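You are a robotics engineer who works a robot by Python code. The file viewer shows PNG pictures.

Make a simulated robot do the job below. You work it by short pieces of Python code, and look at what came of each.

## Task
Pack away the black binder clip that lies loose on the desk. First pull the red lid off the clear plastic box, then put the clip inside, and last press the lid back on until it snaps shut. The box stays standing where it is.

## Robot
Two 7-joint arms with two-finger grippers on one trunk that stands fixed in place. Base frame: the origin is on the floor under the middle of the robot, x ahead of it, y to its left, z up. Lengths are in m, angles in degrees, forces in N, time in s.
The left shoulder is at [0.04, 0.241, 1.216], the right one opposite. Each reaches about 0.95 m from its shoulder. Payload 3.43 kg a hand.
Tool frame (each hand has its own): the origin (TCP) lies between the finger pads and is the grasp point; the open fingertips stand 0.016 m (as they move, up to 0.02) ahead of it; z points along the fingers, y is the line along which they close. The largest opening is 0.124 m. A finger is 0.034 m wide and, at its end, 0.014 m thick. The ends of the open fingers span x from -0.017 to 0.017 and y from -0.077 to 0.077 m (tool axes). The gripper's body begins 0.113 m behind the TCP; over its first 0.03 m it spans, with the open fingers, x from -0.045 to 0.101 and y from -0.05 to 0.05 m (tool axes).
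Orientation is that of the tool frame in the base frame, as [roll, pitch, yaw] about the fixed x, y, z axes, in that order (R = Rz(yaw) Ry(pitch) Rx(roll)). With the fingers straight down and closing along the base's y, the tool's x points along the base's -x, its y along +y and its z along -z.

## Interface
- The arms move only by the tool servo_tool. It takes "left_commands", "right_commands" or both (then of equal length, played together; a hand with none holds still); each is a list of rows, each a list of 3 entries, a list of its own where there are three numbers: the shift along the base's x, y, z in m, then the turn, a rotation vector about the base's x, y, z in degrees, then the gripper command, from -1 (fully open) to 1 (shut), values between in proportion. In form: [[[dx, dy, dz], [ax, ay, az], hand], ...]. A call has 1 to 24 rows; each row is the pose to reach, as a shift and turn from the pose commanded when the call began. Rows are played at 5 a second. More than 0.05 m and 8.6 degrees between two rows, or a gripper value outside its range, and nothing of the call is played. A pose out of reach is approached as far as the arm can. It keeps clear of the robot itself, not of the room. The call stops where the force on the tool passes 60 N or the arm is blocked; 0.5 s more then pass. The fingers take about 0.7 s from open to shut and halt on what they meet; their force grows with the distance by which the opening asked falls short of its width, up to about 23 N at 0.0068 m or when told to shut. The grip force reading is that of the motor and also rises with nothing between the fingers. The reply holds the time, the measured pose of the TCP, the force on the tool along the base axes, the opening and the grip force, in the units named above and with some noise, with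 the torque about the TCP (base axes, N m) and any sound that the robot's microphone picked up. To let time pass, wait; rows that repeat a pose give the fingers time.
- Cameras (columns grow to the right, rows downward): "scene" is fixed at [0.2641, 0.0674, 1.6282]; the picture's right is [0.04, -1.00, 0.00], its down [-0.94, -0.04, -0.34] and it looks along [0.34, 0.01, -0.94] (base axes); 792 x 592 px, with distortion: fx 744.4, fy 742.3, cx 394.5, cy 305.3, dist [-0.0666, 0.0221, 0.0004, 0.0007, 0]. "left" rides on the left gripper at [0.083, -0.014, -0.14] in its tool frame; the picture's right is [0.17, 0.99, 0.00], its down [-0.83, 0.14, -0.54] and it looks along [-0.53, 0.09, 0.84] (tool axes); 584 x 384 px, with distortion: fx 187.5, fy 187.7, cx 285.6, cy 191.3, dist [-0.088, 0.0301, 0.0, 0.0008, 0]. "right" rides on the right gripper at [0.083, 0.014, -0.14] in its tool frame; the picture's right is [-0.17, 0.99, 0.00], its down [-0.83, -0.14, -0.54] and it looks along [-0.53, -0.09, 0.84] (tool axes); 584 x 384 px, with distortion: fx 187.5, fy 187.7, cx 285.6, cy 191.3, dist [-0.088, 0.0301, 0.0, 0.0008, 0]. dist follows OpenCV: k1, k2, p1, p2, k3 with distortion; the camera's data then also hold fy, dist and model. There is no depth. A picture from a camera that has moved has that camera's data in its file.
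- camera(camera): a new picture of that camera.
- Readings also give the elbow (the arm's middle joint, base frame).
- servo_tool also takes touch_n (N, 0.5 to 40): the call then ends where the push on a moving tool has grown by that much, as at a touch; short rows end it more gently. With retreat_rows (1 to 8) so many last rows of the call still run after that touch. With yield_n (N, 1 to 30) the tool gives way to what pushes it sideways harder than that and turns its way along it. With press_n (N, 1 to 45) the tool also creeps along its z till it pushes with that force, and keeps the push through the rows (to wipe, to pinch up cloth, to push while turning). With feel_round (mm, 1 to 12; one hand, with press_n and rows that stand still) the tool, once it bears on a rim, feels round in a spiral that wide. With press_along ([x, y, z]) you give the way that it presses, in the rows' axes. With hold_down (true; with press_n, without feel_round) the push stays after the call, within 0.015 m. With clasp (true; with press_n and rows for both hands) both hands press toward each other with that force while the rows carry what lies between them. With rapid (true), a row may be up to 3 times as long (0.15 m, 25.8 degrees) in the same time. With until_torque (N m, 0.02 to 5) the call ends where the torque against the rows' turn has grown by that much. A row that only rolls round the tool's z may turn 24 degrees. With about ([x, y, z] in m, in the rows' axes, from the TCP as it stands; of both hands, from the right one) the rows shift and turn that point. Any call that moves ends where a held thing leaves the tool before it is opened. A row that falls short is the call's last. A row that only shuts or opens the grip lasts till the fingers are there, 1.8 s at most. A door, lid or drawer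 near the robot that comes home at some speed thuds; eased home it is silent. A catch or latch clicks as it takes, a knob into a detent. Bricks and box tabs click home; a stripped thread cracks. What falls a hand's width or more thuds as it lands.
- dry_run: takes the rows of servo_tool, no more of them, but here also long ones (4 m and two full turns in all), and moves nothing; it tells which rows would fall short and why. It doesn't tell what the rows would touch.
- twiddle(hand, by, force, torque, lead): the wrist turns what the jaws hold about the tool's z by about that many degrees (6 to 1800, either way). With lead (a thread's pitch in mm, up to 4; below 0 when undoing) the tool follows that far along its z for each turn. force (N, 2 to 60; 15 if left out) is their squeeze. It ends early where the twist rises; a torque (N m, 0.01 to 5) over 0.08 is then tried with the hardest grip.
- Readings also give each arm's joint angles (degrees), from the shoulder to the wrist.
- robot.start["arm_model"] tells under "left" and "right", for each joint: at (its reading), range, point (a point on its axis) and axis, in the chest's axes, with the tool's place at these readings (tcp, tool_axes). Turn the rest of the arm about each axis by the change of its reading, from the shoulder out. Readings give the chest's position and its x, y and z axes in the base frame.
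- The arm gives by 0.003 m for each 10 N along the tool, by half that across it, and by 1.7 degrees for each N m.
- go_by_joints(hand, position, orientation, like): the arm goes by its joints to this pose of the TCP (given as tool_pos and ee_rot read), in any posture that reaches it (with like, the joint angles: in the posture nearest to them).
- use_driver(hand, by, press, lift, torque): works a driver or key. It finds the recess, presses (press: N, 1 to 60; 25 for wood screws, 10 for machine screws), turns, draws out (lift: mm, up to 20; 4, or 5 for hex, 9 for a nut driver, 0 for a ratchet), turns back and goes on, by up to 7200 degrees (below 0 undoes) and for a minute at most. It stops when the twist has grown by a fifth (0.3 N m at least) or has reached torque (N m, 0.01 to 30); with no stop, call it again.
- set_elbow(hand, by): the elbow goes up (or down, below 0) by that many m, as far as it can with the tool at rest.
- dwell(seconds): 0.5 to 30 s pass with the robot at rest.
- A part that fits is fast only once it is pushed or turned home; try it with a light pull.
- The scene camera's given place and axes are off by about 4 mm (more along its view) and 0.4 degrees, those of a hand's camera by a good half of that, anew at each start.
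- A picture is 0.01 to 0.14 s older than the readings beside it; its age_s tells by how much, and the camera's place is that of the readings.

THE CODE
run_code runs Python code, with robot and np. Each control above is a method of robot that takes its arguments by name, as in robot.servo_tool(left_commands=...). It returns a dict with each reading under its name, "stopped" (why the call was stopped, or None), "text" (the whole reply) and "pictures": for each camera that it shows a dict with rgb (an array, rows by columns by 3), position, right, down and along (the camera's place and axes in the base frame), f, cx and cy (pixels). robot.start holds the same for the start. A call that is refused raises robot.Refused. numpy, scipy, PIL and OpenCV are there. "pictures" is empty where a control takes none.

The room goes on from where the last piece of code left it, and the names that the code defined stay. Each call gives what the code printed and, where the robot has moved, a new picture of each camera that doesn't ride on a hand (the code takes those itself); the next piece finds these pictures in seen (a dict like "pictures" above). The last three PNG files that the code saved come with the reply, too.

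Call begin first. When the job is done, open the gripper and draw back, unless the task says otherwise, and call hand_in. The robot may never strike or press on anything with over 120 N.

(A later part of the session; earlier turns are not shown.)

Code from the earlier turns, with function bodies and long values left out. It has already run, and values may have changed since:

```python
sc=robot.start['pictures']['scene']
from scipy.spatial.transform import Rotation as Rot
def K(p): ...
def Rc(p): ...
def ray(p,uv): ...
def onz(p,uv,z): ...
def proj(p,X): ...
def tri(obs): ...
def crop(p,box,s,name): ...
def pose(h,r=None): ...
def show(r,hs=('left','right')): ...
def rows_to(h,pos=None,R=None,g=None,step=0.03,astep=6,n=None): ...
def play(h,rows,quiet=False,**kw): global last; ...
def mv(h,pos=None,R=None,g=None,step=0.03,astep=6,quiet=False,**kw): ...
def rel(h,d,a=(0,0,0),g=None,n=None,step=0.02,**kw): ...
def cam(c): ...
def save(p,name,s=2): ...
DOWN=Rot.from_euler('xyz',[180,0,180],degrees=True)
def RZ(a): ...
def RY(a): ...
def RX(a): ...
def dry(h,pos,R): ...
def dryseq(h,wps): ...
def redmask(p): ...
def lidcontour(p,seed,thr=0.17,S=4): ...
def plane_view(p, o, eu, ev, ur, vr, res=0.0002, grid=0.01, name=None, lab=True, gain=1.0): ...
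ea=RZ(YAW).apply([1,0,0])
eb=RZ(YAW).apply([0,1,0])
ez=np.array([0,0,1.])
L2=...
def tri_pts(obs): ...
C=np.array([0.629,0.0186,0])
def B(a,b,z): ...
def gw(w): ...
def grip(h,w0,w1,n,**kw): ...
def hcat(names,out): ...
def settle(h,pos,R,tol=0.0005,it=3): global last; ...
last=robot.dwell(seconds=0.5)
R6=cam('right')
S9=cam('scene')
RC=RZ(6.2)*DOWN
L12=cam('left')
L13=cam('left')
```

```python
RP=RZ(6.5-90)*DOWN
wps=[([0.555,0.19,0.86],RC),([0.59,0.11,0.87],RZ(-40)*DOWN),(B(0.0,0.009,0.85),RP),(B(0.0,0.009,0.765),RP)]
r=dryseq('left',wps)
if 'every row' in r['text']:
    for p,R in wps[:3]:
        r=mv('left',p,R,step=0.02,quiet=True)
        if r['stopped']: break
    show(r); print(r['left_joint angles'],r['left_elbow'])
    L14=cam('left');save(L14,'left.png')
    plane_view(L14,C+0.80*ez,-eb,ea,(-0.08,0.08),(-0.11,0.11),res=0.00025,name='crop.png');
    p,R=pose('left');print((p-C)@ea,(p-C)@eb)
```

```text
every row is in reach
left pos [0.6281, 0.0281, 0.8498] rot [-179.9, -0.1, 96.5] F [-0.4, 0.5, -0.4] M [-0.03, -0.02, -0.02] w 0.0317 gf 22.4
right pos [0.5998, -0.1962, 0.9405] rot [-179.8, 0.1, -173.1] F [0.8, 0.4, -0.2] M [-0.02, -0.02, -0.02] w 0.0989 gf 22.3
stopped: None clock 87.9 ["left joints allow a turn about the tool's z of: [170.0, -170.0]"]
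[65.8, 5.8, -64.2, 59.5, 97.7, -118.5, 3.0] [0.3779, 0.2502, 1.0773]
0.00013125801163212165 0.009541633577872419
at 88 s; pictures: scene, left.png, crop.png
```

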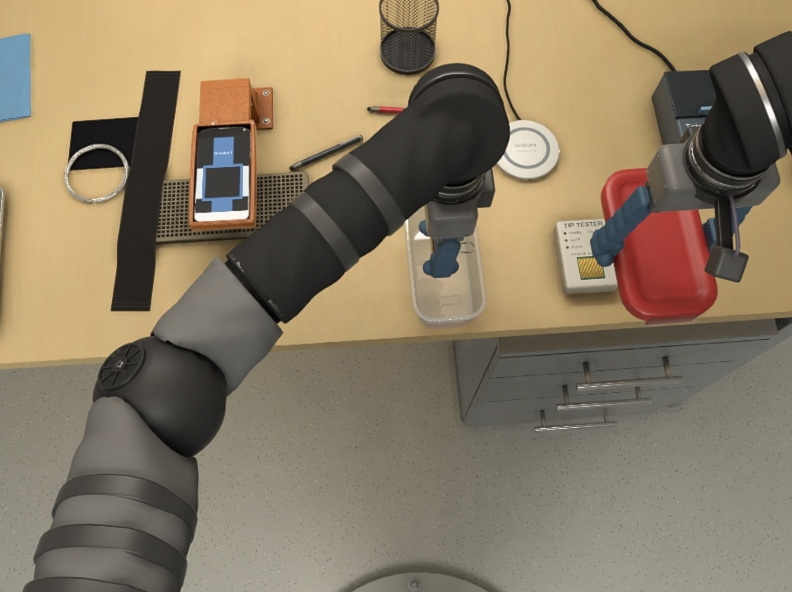

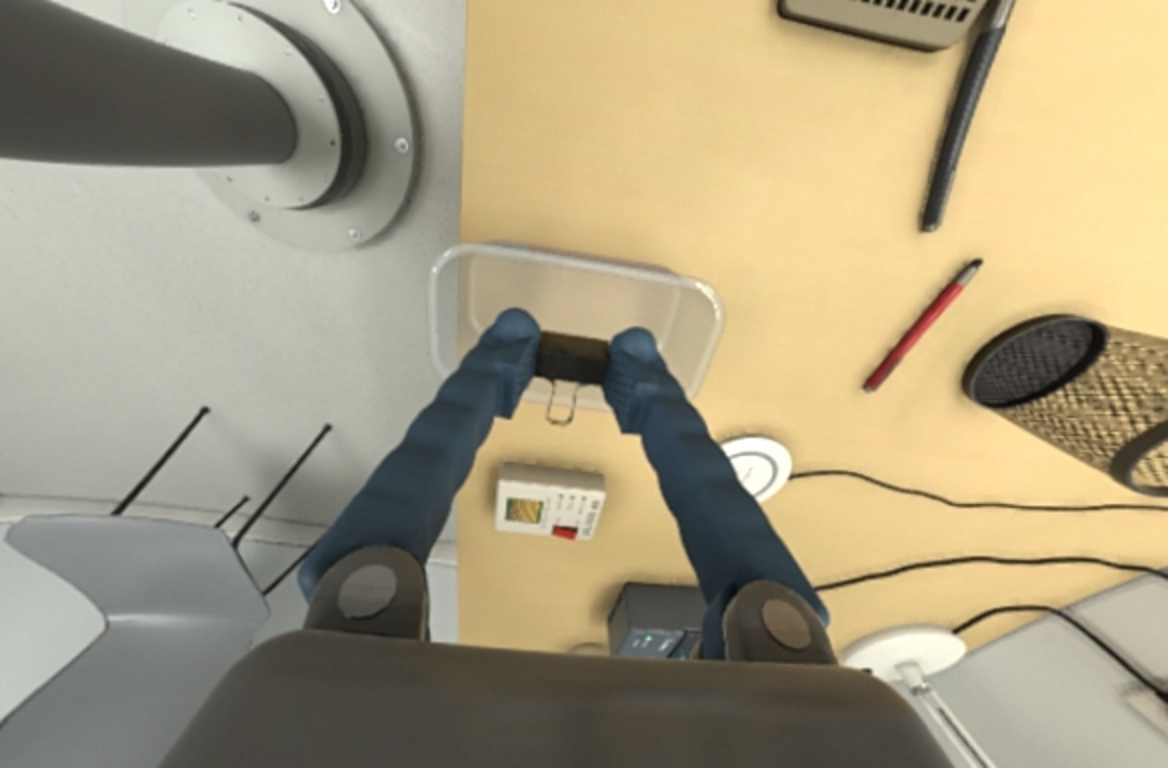

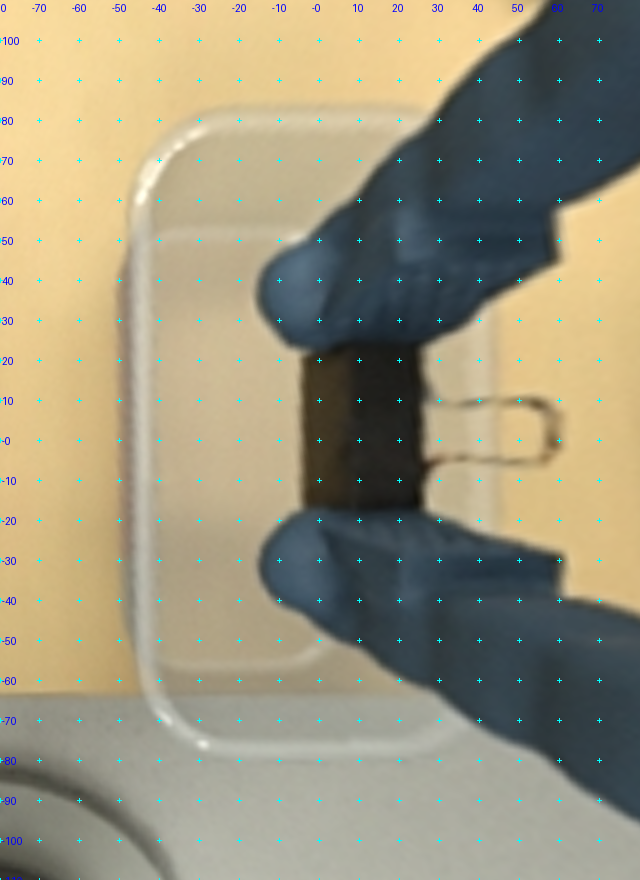

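```python
mv('left',B(0.001,0.011,0.80),RP,step=0.01,touch_n=2.5)
p,R=pose('left');print((p-C)@ea,(p-C)@eb)
if not last['stopped']:
    mv('left',B(0.001,0.011,0.772),RP,step=0.005,touch_n=2.5)
p,R=pose('left');print((p-C)@ea,(p-C)@eb)
L15=cam('left');save(L15,'left.png');R15=cam('right');crop(R15,(340,60,520,220),6,'right.png')
```

```text
left pos [0.627, 0.0301, 0.8017] rot [-179.8, -0.1, 96.6] F [0.3, 0.1, 0.8] M [-0.01, -0.04, 0.02] w 0.0317 gf 22.0
stopped: None clock 90.4 ["left joints allow a turn about the tool's z of: [160.0, -170.0]"]
-0.0007463093373253698 0.011648734797093673
left pos [0.6291, 0.03, 0.7732] rot [179.8, -0.3, 95.9] F [0.7, -0.2, 0.0] M [-0.01, 0.02, 0.01] w 0.0317 gf 22.3
stopped: None clock 92.1 ["left joints allow a turn about the tool's z of: [160.0, -180.0]"]
0.0013306077514458811 0.011322521053713794
at 92 s; pictures: scene, left.png, right.png
```

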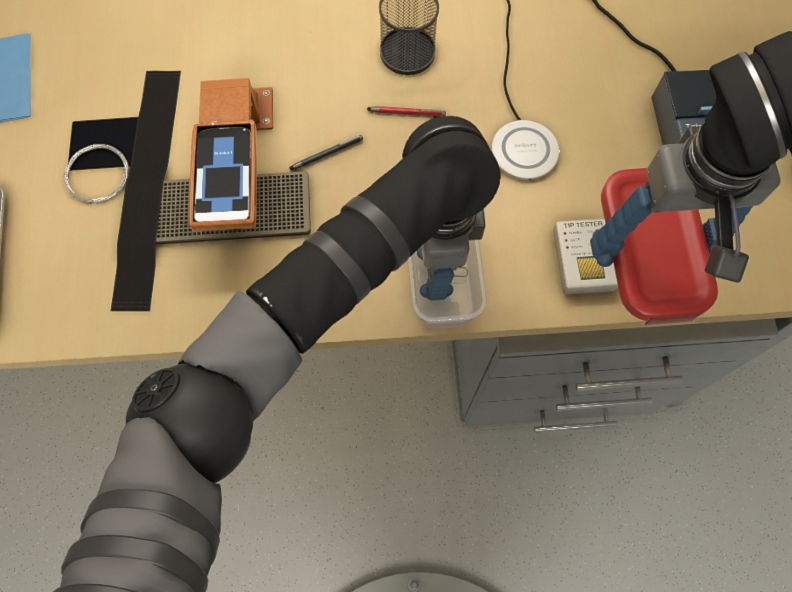

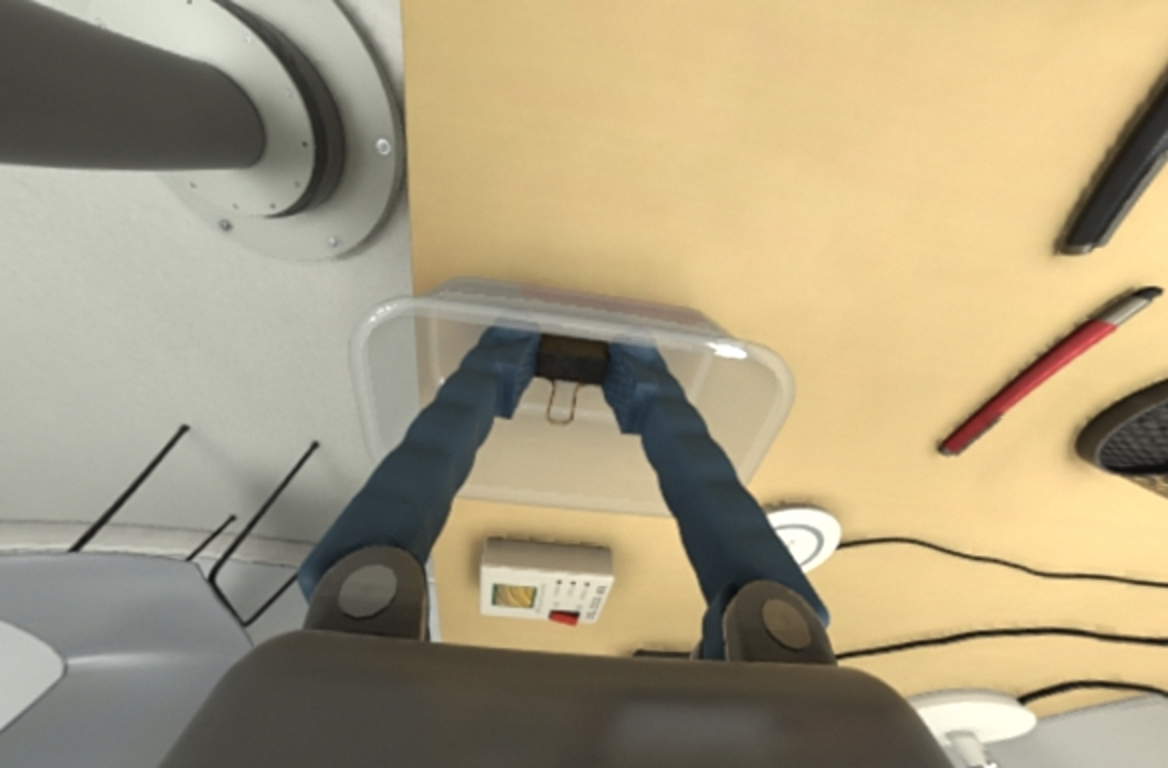

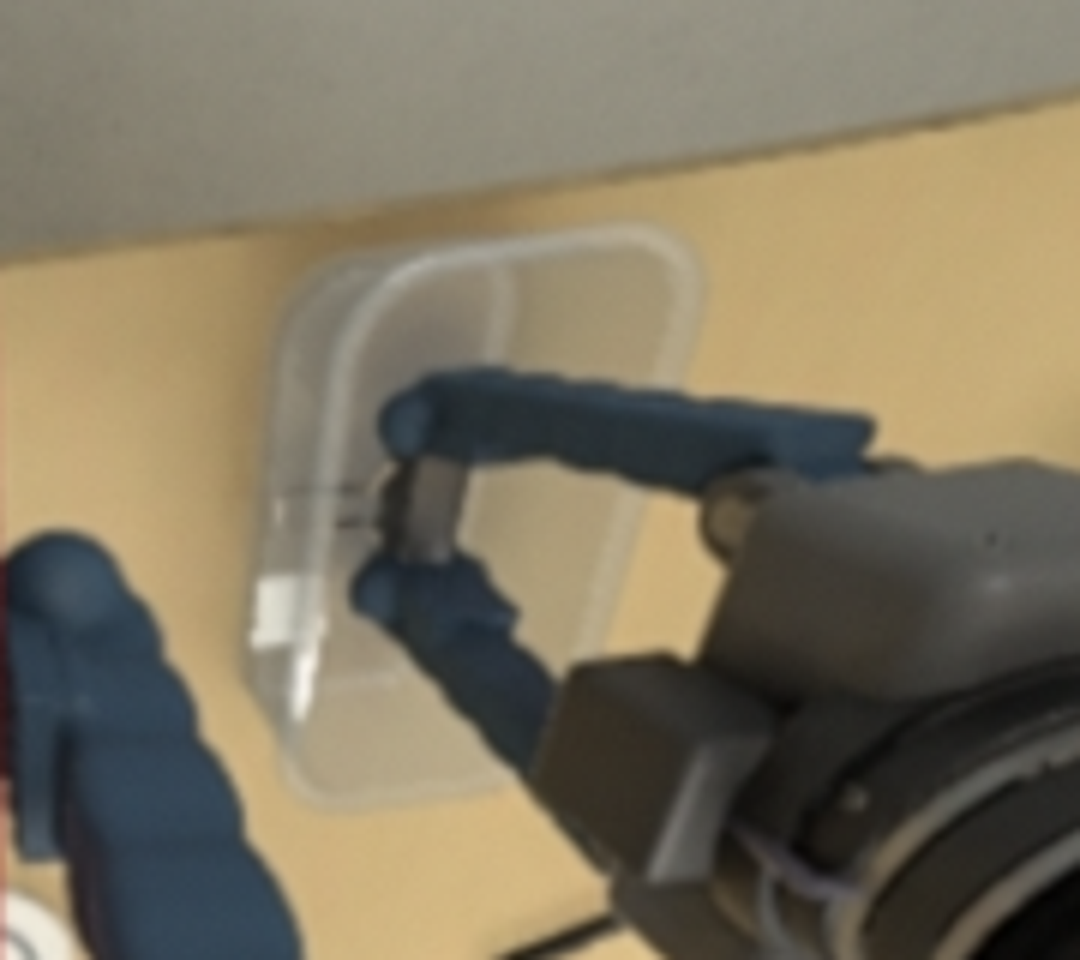

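```python
r=rel('left',[0,0,-0.012],n=12,touch_n=2.0)
p,R=pose('left');print((p-C)@ea,(p-C)@eb)
L15=cam('left');save(L15,'left.png')
```

```text
left pos [0.6288, 0.0287, 0.765] rot [179.8, -0.2, 96.0] F [0.1, 0.2, 0.9] M [-0.09, 0.06, 0.0] w 0.0317 gf 22.3
stopped: stopped in row 11 (left hand): the force on the tool changed by as much as was asked; the commanded pose now lies on the row's line, as far along as the tool got clock 94.8 ["left joints allow a turn about the tool's z of: [160.0, -180.0]", "stopped in row 11 (left hand): the force on the tool changed by as much as was asked; the commanded pose now lies on the row's line, as far along as the tool got"]
0.0008919632998363898 0.01006252460726159
at 95 s; pictures: scene, left.png
```

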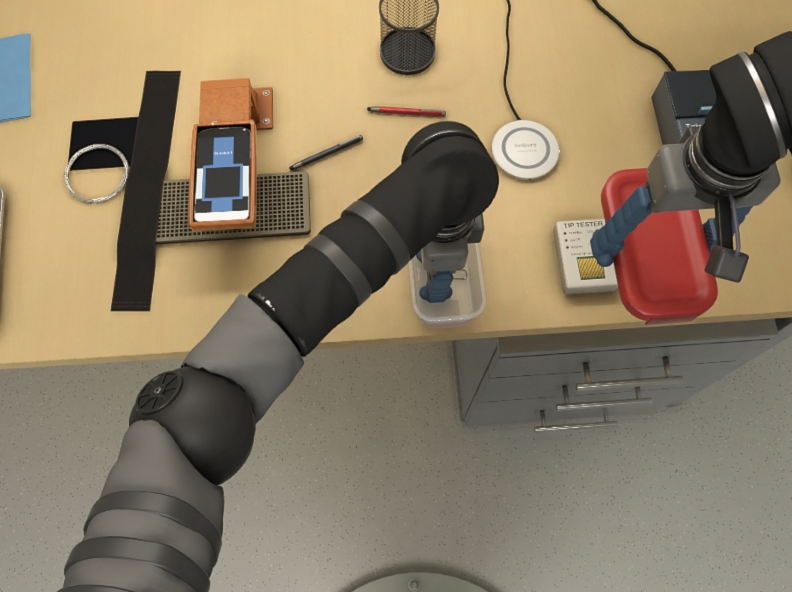

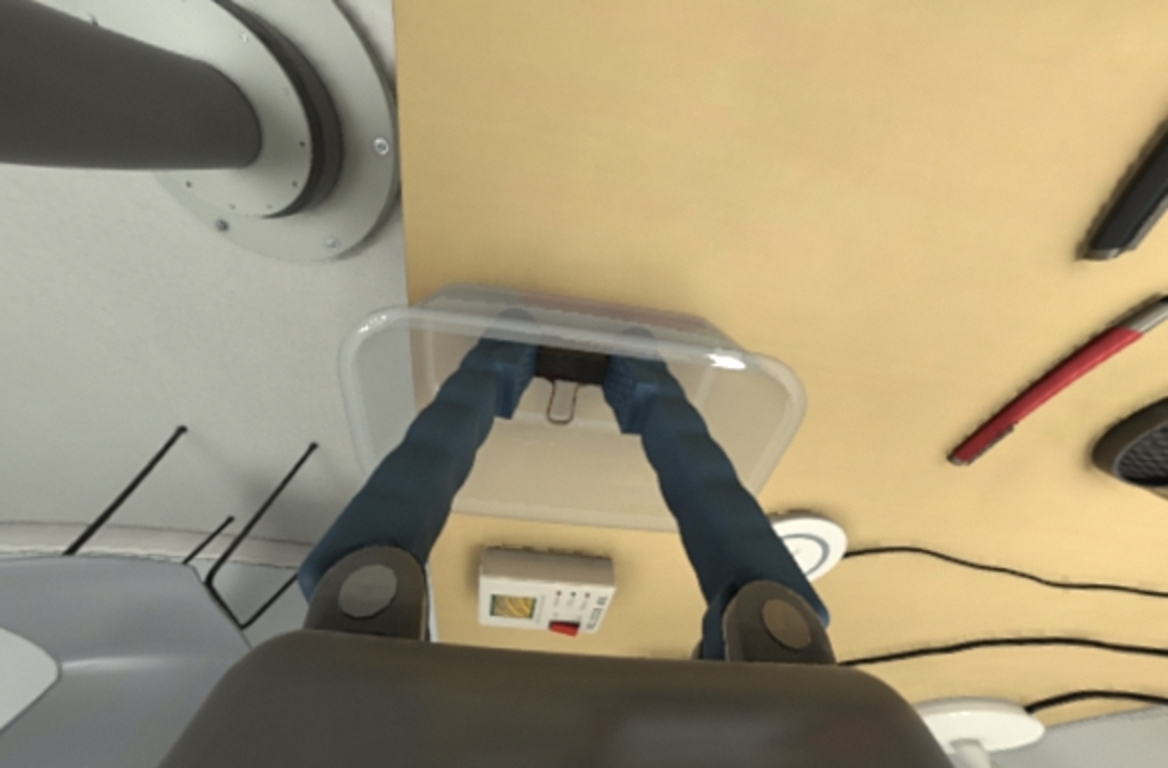

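```python
grip('left',0.026,0.036,3)
grip('left',0.036,0.048,2)
rel('left',[0,0,0.10],n=10)
L16=cam('left');save(L16,'left.png')
```

```text
left pos [0.6299, 0.0301, 0.7641] rot [179.8, -0.2, 96.0] F [0.3, -0.2, -0.7] M [-0.03, -0.03, 0.01] w 0.0358 gf 0.2
stopped: None clock 96.1 ["left joints allow a turn about the tool's z of: [160.0, -180.0]"]
left pos [0.6299, 0.0301, 0.7641] rot [179.8, -0.2, 96.0] F [0.3, 0.7, 0.5] M [0.01, 0.0, -0.01] w 0.0478 gf 0.1
stopped: None clock 97.1 ["left joints allow a turn about the tool's z of: [160.0, -180.0]"]
left pos [0.6299, 0.0297, 0.8663] rot [179.7, -0.2, 96.0] F [-0.2, 0.6, 0.2] M [0.01, 0.04, 0.01] w 0.0478 gf 0.1
stopped: None clock 99.7 ["left joints allow a turn about the tool's z of: [170.0, -170.0]"]
at 100 s; pictures: scene, left.png
```

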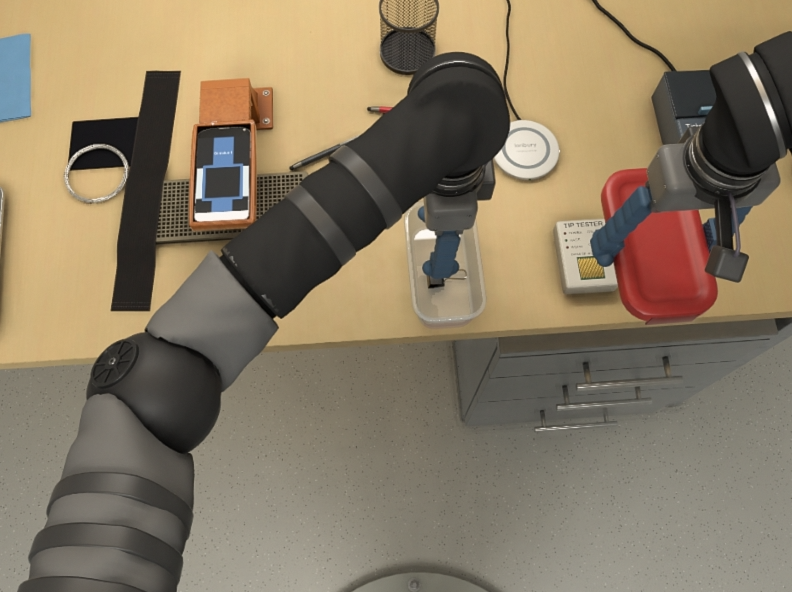

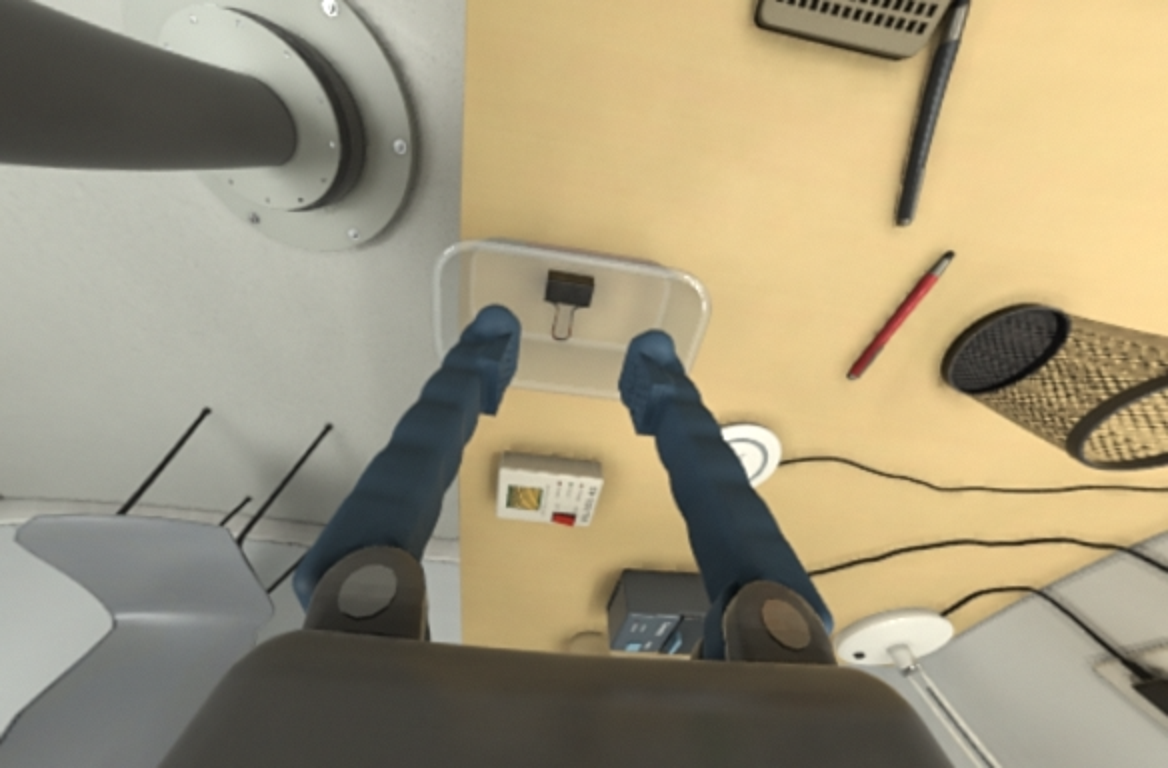

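```python
OBS=RZ(-35)*RY(-82)*DOWN
wps=[([0.58,0.11,0.89],RZ(-45)*DOWN),([0.52,0.14,0.88],RZ(-30)*RY(-20)*DOWN),([0.52,0.14,0.865],RZ(-30)*RY(-55)*DOWN),([0.53,0.135,0.858],OBS)]
r=dryseq('left',wps)
if 'every row' in r['text']:
    for p,R in wps:
        r=mv('left',p,R,g=gw(0.06),quiet=True)
        if r['stopped']: break
    show(r); print(r['left_joint angles'],r['left_elbow'])
    L17=cam('left');save(L17,'left.png');print(L17['position'])
    S17=cam('scene')
    plane_view(S9,C+0.80*ez,-eb,ea,(-0.06,0.06),(-0.10,0.10),res=0.00022,name='t1.png')
    plane_view(S17,C+0.80*ez,-eb,ea,(-0.06,0.06),(-0.10,0.10),res=0.00022,name='t2.png')
    hcat(['t1.png','t2.png'],'crop.png')
```

```text
every row is in reach
left pos [0.5313, 0.1361, 0.8563] rot [-179.2, 82.1, 146.1] F [-0.6, -0.1, -0.7] M [0.01, -0.02, 0.02] w 0.0601 gf 0.0
right pos [0.5997, -0.1964, 0.9404] rot [-179.8, 0.1, -173.1] F [0.5, 1.2, -0.4] M [-0.01, -0.03, 0.0] w 0.0989 gf 22.0
stopped: None clock 106.6 ["left joints allow a turn about the tool's z of: [330.0, -220.0]"]
[0.2, 42.1, -33.7, 113.1, -8.7, -8.3, 47.5] [0.0657, 0.4757, 0.935]
[0.4002 0.2111 0.7941]
at 107 s; pictures: scene, left.png, crop.png
```

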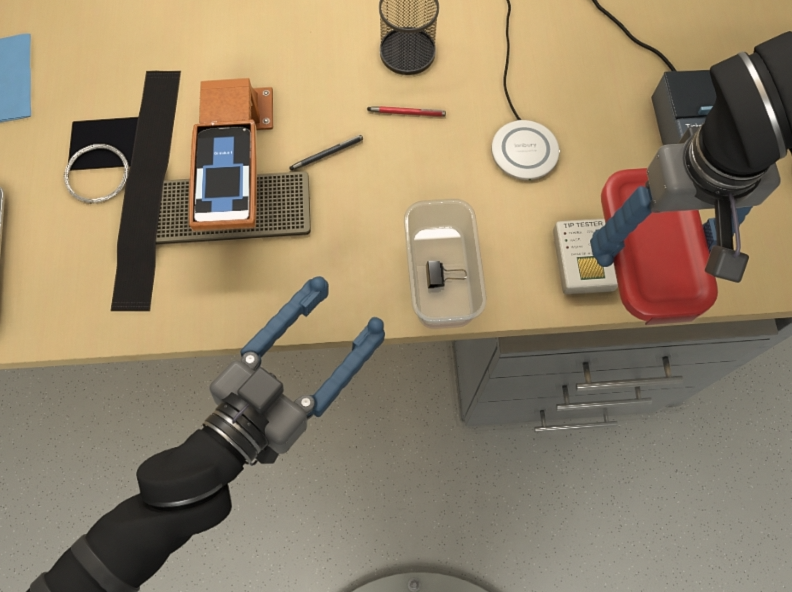

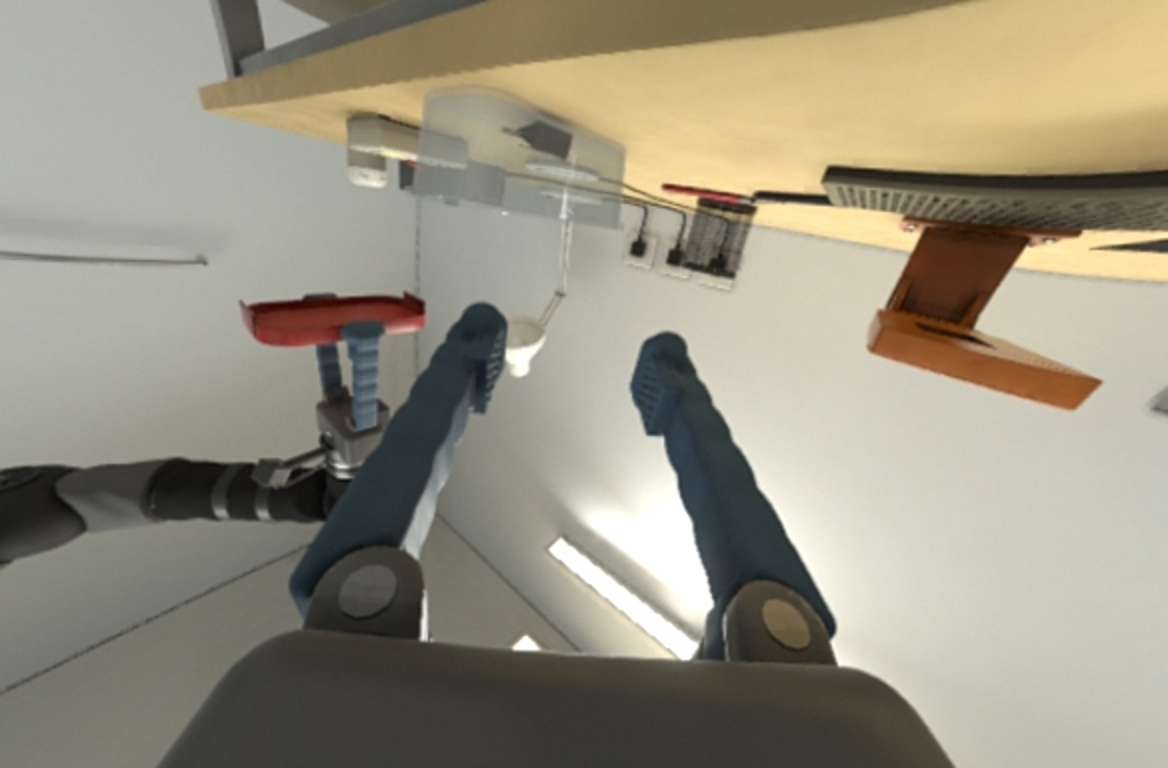

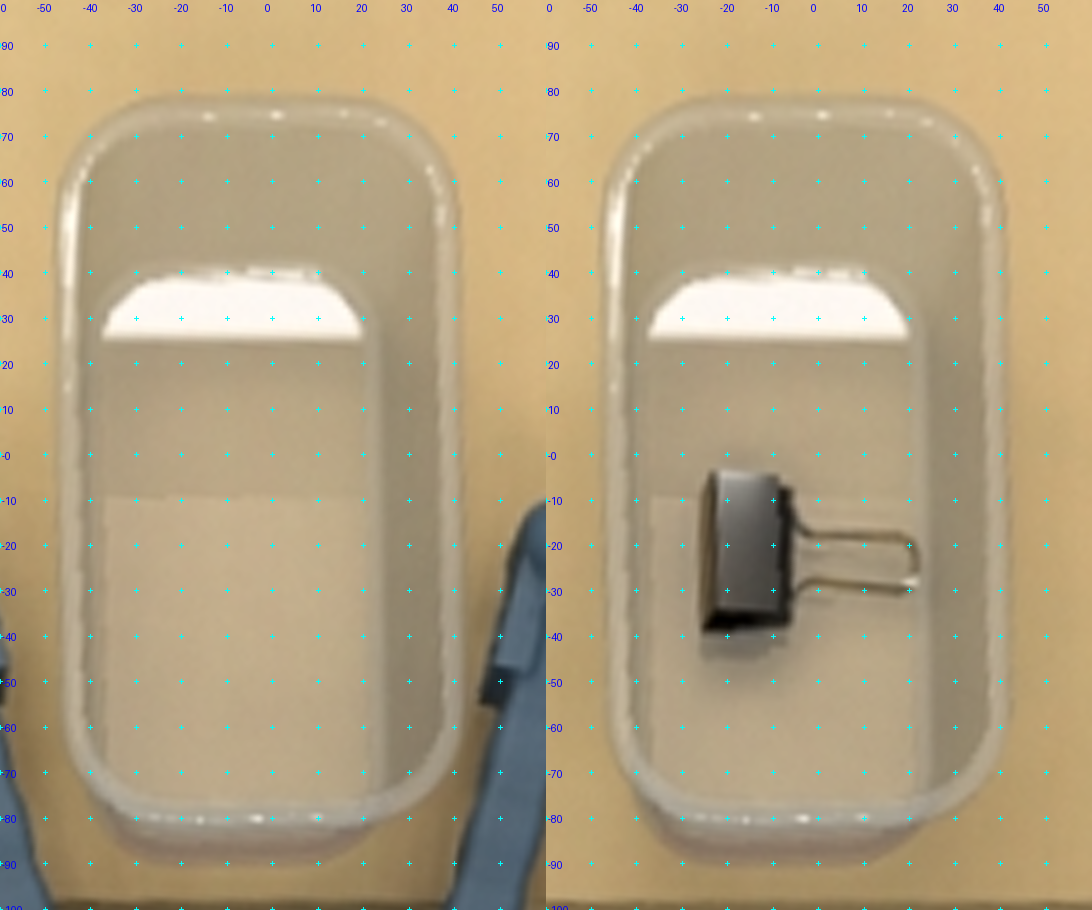

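```python
RS=Rot.from_euler('xyz',[-179.7,0.25,-173.2],degrees=True)
PS=np.array([0.6296,0.0183,0.804])
mv('right',PS+[0,-0.02,0.09],RS,step=0.025,quiet=True)
mv('right',PS+[0,0,0.05],RS,step=0.01)
mv('right',PS+[0,0,0.028],RS,step=0.004,touch_n=3)
last=robot.dwell(seconds=0.5);show(last,('right',))
def side(name='crop.png'):
    p=cam('left')
    d=C-p['position'];d[2]=0;d/=np.linalg.norm(d)
    plane_view(p,C,np.cross(d,ez),ez,(-0.13,0.13),(0.71,0.87),res=0.0002,name=name,gain=1.2)
    return p
L18=side()
R18=cam('right');save(R18,'right.png')
print(np.abs(lidcontour(R18,(280,160)).mean(0)-lidcontour(R6,(280,160)).mean(0)))
```

```text
right pos [0.6296, 0.0185, 0.8541] rot [-179.7, 0.4, -173.3] F [0.0, 0.1, -0.3] M [-0.01, -0.01, 0.03] w 0.0989 gf 22.1
stopped: None clock 110.6 ["right joints allow a turn about the tool's z of: [350.0, -10.0]"]
right pos [0.6286, 0.0179, 0.8325] rot [-179.7, -0.1, -173.2] F [0.3, -0.5, -0.4] M [0.01, 0.0, -0.03] w 0.0989 gf 21.8
stopped: None clock 112.3 ["right joints allow a turn about the tool's z of: [350.0, -10.0]"]
right pos [0.6289, 0.0185, 0.8325] rot [-179.7, -0.1, -173.2] F [0.4, -0.3, -0.7] M [0.0, -0.02, -0.01] w 0.0989 gf 22.1
stopped: None clock 112.8 []
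[0.0262 0.2991]
at 113 s; pictures: scene, crop.png, right.png
```

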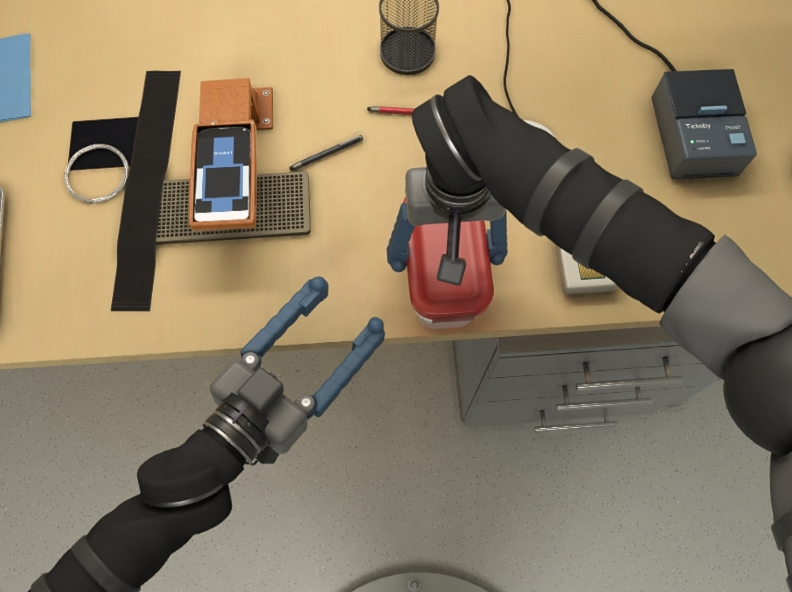

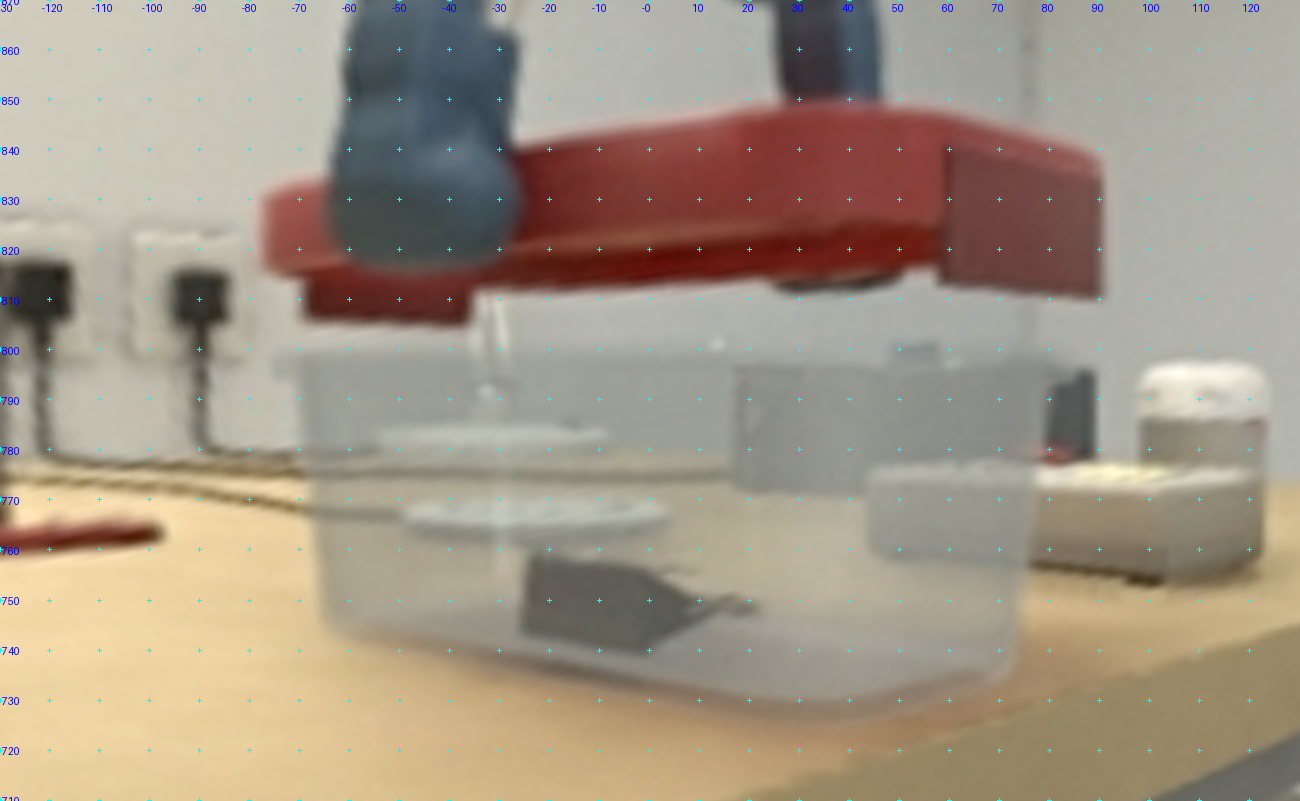

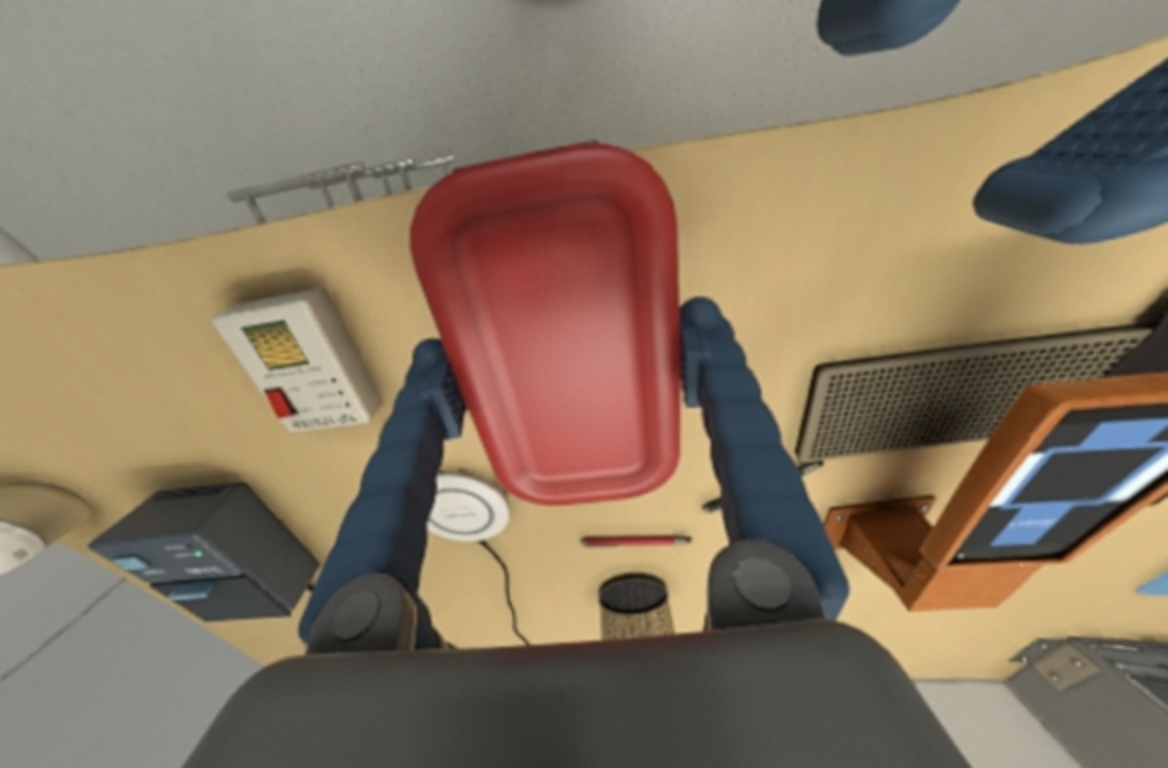

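```python
r=rel('right',[0.0004,0,-0.014],n=10,touch_n=3)
if not r['stopped']:
    r=rel('right',[0,0,-0.016],n=16,touch_n=3)
L19=side()
```

```text
right pos [0.6301, 0.0178, 0.8187] rot [-179.7, -0.1, -173.2] F [0.2, -0.7, 0.4] M [-0.04, -0.02, 0.0] w 0.0989 gf 22.2
stopped: None clock 115.2 ["right joints allow a turn about the tool's z of: [350.0, -10.0]"]
right pos [0.6303, 0.0177, 0.805] rot [-179.4, 0.2, -173.2] F [-0.4, -0.7, 0.4] M [-0.04, 0.02, 0.01] w 0.0989 gf 22.5
stopped: stopped in row 16 (right hand): the force on the tool changed by as much as was asked; the commanded pose now lies on the row's line, as far along as the tool got clock 119.0 ["right joints allow a turn about the tool's z of: [350.0, -10.0]", "stopped in row 16 (right hand): the force on the tool changed by as much as was asked; the commanded pose now lies on the row's line, as far along as the tool got"]
at 119 s; pictures: scene, crop.png
```

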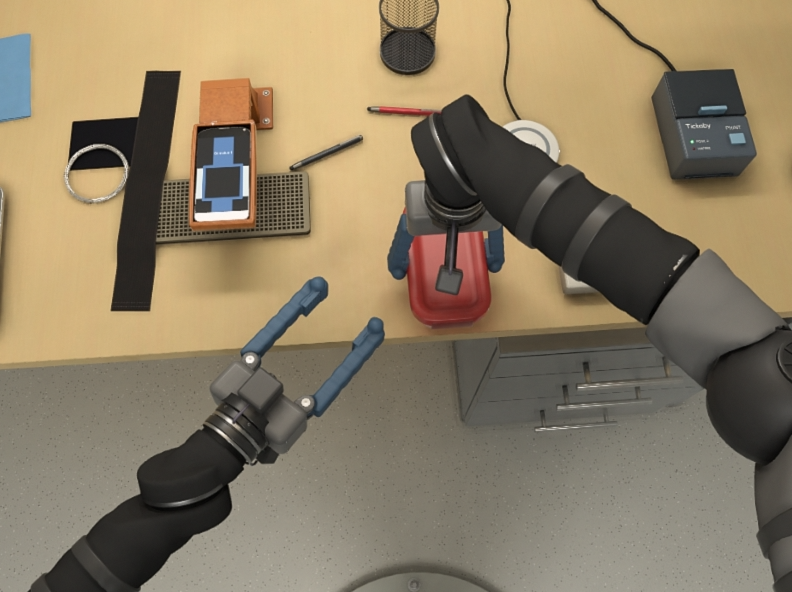

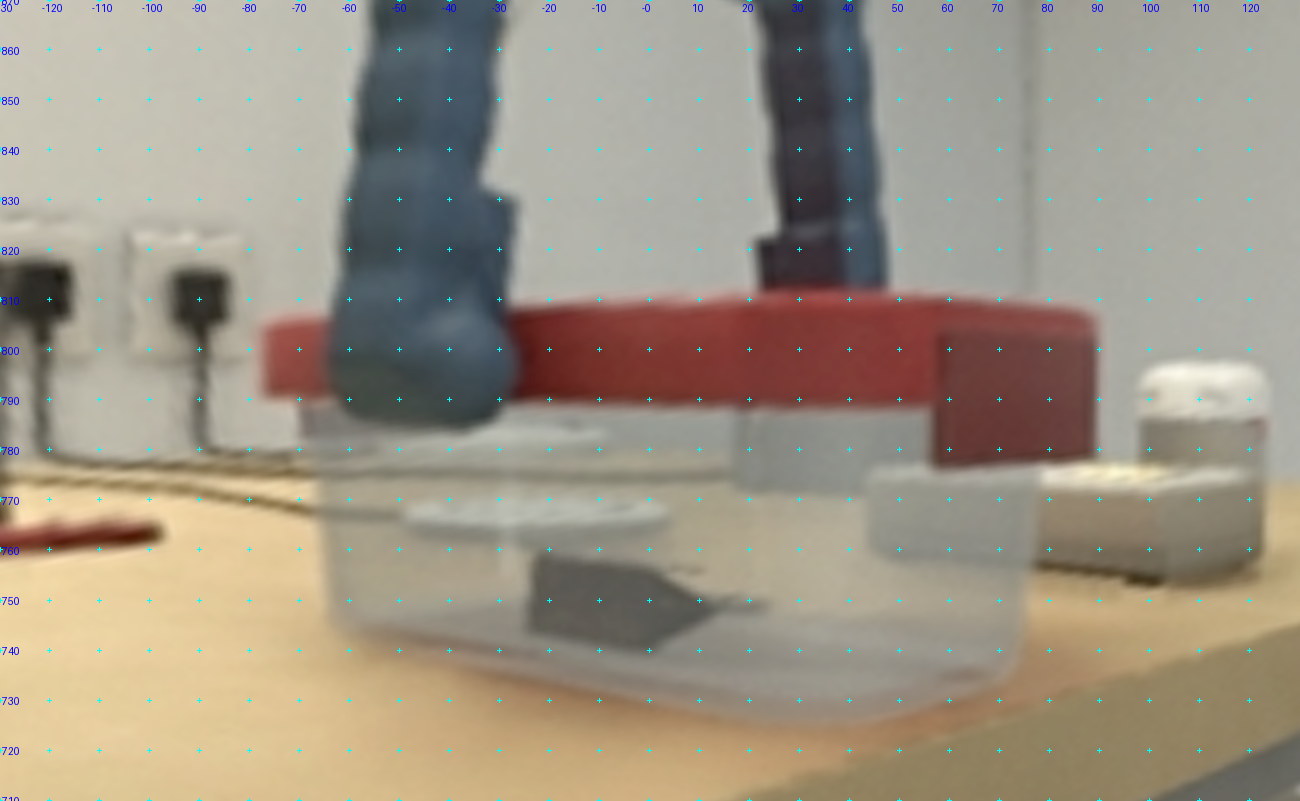

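```python
r=play('right',[[[0,0,0],[0,0,0],1.0]]*8,press_n=15)
print(r['text'])
```

```text
right pos [0.6304, 0.0178, 0.8047] rot [-179.2, 0.2, -173.5] F [-1.5, -2.3, 14.5] M [-0.32, -0.14, 0.02] w 0.0989 gf 21.8
stopped: None clock 120.8 ["right joints allow a turn about the tool's z of: [350.0, -10.0]", 'heard: snap']
clock: 120.8
left_tool_pos: [0.531, 0.1363, 0.8563]
left_ee_rot: [-179.2, 82.2, 146.1]
left_force: [0.9, 0.2, 0.4]
left_mean force: [-0.12, 0.03, 0.0]
left_moment: [0.01, 0.01, -0.03]
left_gripper_width: 0.0601
left_grip_force: 0.1
left_joint angles: [0.1, 42.0, -33.6, 113.1, -8.6, -8.4, 47.5]
left_elbow: [0.0657, 0.4757, 0.935]
right_tool_pos: [0.6304, 0.0178, 0.8047]
right_ee_rot: [-179.2, 0.2, -173.5]
right_force: [-1.5, -2.3, 14.5]
right_mean force: [-1.35, -1.6, 13.08]
right_moment: [-0.32, -0.14, 0.02]
right_gripper_width: 0.0989
right_grip_force: 21.8
right_joint angles: [74.2, -0.9, -89.9, 46.9, -131.5, 95.7, -166.6]
right_elbow: [0.3918, -0.2039, 1.1144]
right joints allow a turn about the tool's z of: [350.0, -10.0]
chest position: [-0.0012, 0.0006, 1.2155]
chest axes: [[1.0, 0.0, 0.0006], [0.0, 1.0, 0.0001], [-0.0006, -0.0001, 1.0]]
heard: snap
at 121 s; pictures: scene
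```

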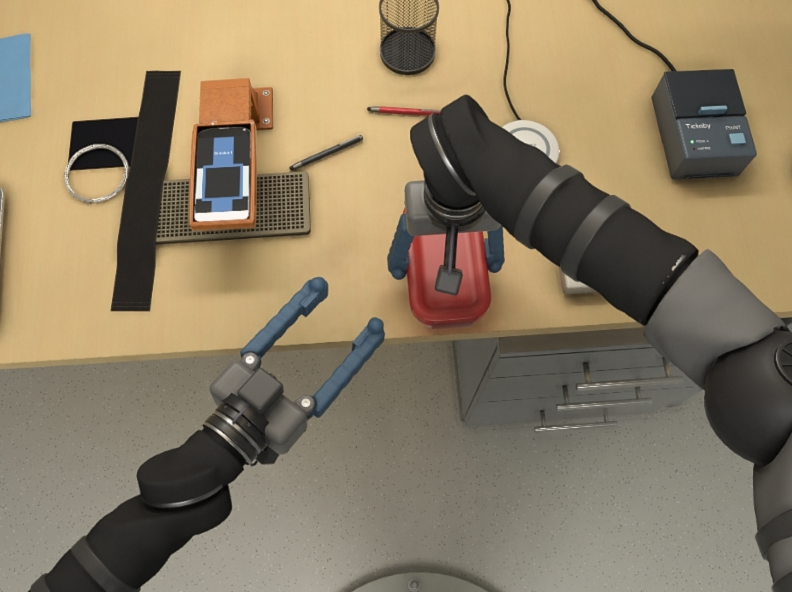

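```python
last=robot.dwell(seconds=0.5);show(last,('right',))
for i in range(4):
    if last['right_force'][2]<4: break
    rel('right',[0,0,0.001],n=2)
grip('right',0.092,0.102,4)
grip('right',0.102,0.124,3)
L20=side()
```

```text
right pos [0.6305, 0.0178, 0.8047] rot [-179.2, 0.2, -173.5] F [-1.3, -2.7, 13.8] M [-0.3, -0.12, -0.02] w 0.0989 gf 22.5
stopped: None clock 121.3 []
right pos [0.6305, 0.0179, 0.8047] rot [-179.2, 0.2, -173.5] F [-2.0, -2.0, 14.0] M [-0.34, -0.17, -0.04] w 0.0989 gf 22.0
stopped: None clock 121.7 ["right joints allow a turn about the tool's z of: [350.0, -10.0]"]
right pos [0.6305, 0.0179, 0.8047] rot [-179.2, 0.2, -173.5] F [-0.5, -1.5, 9.4] M [-0.3, -0.16, -0.01] w 0.0989 gf 21.8
stopped: None clock 122.3 ["right joints allow a turn about the tool's z of: [350.0, -10.0]"]
right pos [0.6305, 0.018, 0.8047] rot [-179.2, 0.2, -173.5] F [-1.5, -1.1, 8.5] M [-0.29, -0.18, 0.01] w 0.0989 gf 21.9
stopped: None clock 122.8 ["right joints allow a turn about the tool's z of: [350.0, -10.0]"]
right pos [0.6306, 0.018, 0.8047] rot [-179.3, 0.2, -173.4] F [-0.1, -1.2, 6.6] M [-0.29, -0.18, -0.01] w 0.0989 gf 22.2
stopped: None clock 123.4 ["right joints allow a turn about the tool's z of: [350.0, -10.0]"]
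right pos [0.6306, 0.0181, 0.8053] rot [-179.3, 0.5, -173.5] F [0.7, -0.5, -0.4] M [-0.02, 0.01, -0.05] w 0.1044 gf 0.2
stopped: None clock 126.5 ["right joints allow a turn about the tool's z of: [350.0, -10.0]"]
right pos [0.6306, 0.0181, 0.8053] rot [-179.3, 0.5, -173.5] F [-0.9, -0.6, -0.2] M [0.01, 0.0, 0.01] w 0.1235 gf 0.2
stopped: None clock 127.7 ["right joints allow a turn about the tool's z of: [350.0, -10.0]"]
at 128 s; pictures: scene, crop.png
```

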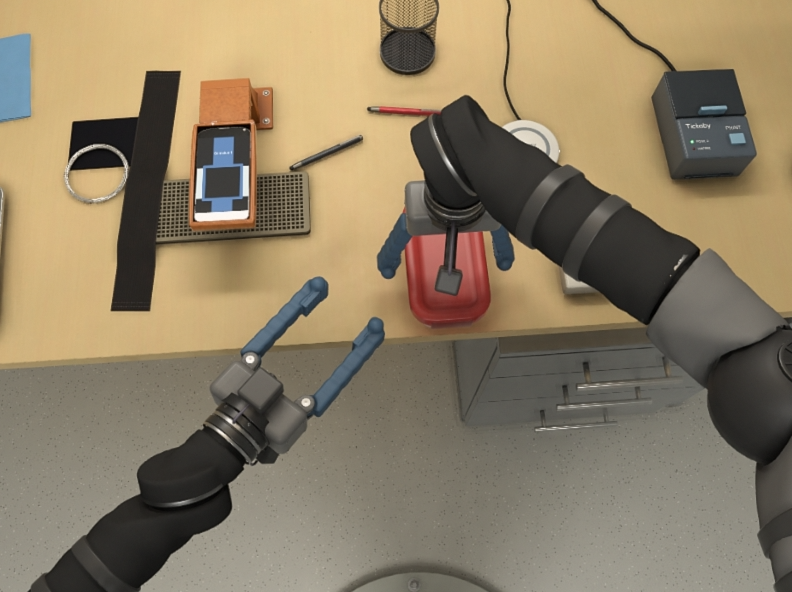

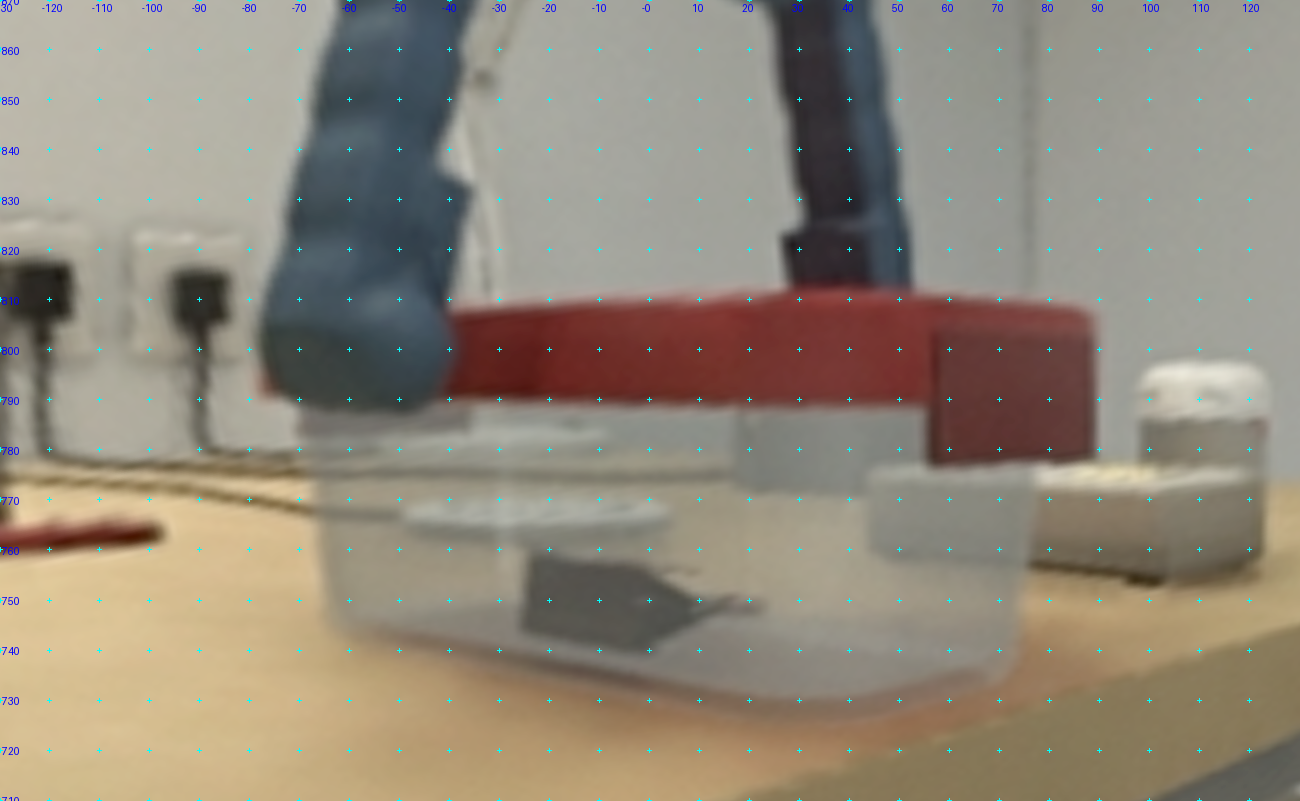

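```python
rel('right',[0,0,0.09],n=8)
R21=cam('right')
mv('right',[0.50,-0.22,1.05],DOWN,step=0.03)
wps=[([0.54,0.12,0.865],RZ(-25)*RY(-80)*DOWN),([0.5515,0.1026,0.8494],RZ(-14.9)*RY(-80)*DOWN)]
r=dryseq('left',wps)
if 'every row' in r['text']:
    for p,R in wps: mv('left',p,R,step=0.015)
L21=cam('left')
d=np.array([0.9027,-0.4302,0])
plane_view(L2,C,np.cross(d,ez),ez,(-0.08,0.10),(0.71,0.83),res=0.00026,name='t1.png',gain=1.3)
plane_view(L21,C,np.cross(d,ez),ez,(-0.08,0.10),(0.71,0.83),res=0.00026,name='t2.png',gain=1.3)
hcat(['t1.png','t2.png'],'left.png')
S21=cam('scene')
plane_view(sc,C+0.803*ez,-eb,ea,(-0.07,0.07),(-0.11,0.11),res=0.00027,name='t1.png')
plane_view(S21,C+0.803*ez,-eb,ea,(-0.07,0.07),(-0.11,0.11),res=0.00027,name='t2.png')
hcat(['t1.png','t2.png'],'crop.png')
```

```text
right pos [0.6296, 0.0187, 0.8914] rot [-179.4, 0.0, -173.3] F [0.2, -0.1, -0.3] M [0.04, 0.03, 0.0] w 0.1235 gf 0.0
stopped: None clock 129.8 ["right joints allow a turn about the tool's z of: [350.0, -10.0]"]
right pos [0.4992, -0.2225, 1.0511] rot [179.9, -0.3, -180.0] F [0.1, 0.6, 0.2] M [0.01, 0.03, 0.01] w 0.1235 gf 0.0
stopped: None clock 132.6 ["right joints allow a turn about the tool's z of: [360.0, -10.0]"]
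every row is in reach
left pos [0.5396, 0.1212, 0.8659] rot [179.3, 80.2, 154.5] F [0.8, 0.0, 0.6] M [-0.01, 0.02, -0.01] w 0.0601 gf 0.0
stopped: None clock 133.7 ["left joints allow a turn about the tool's z of: [330.0, -190.0]"]
left pos [0.5512, 0.1009, 0.8489] rot [-179.2, 79.6, 165.8] F [-0.2, 0.6, 0.0] M [0.01, 0.0, -0.05] w 0.0601 gf 0.1
stopped: None clock 134.9 ["left joints allow a turn about the tool's z of: [340.0, -120.0]"]
at 135 s; pictures: scene, left.png, crop.png
```

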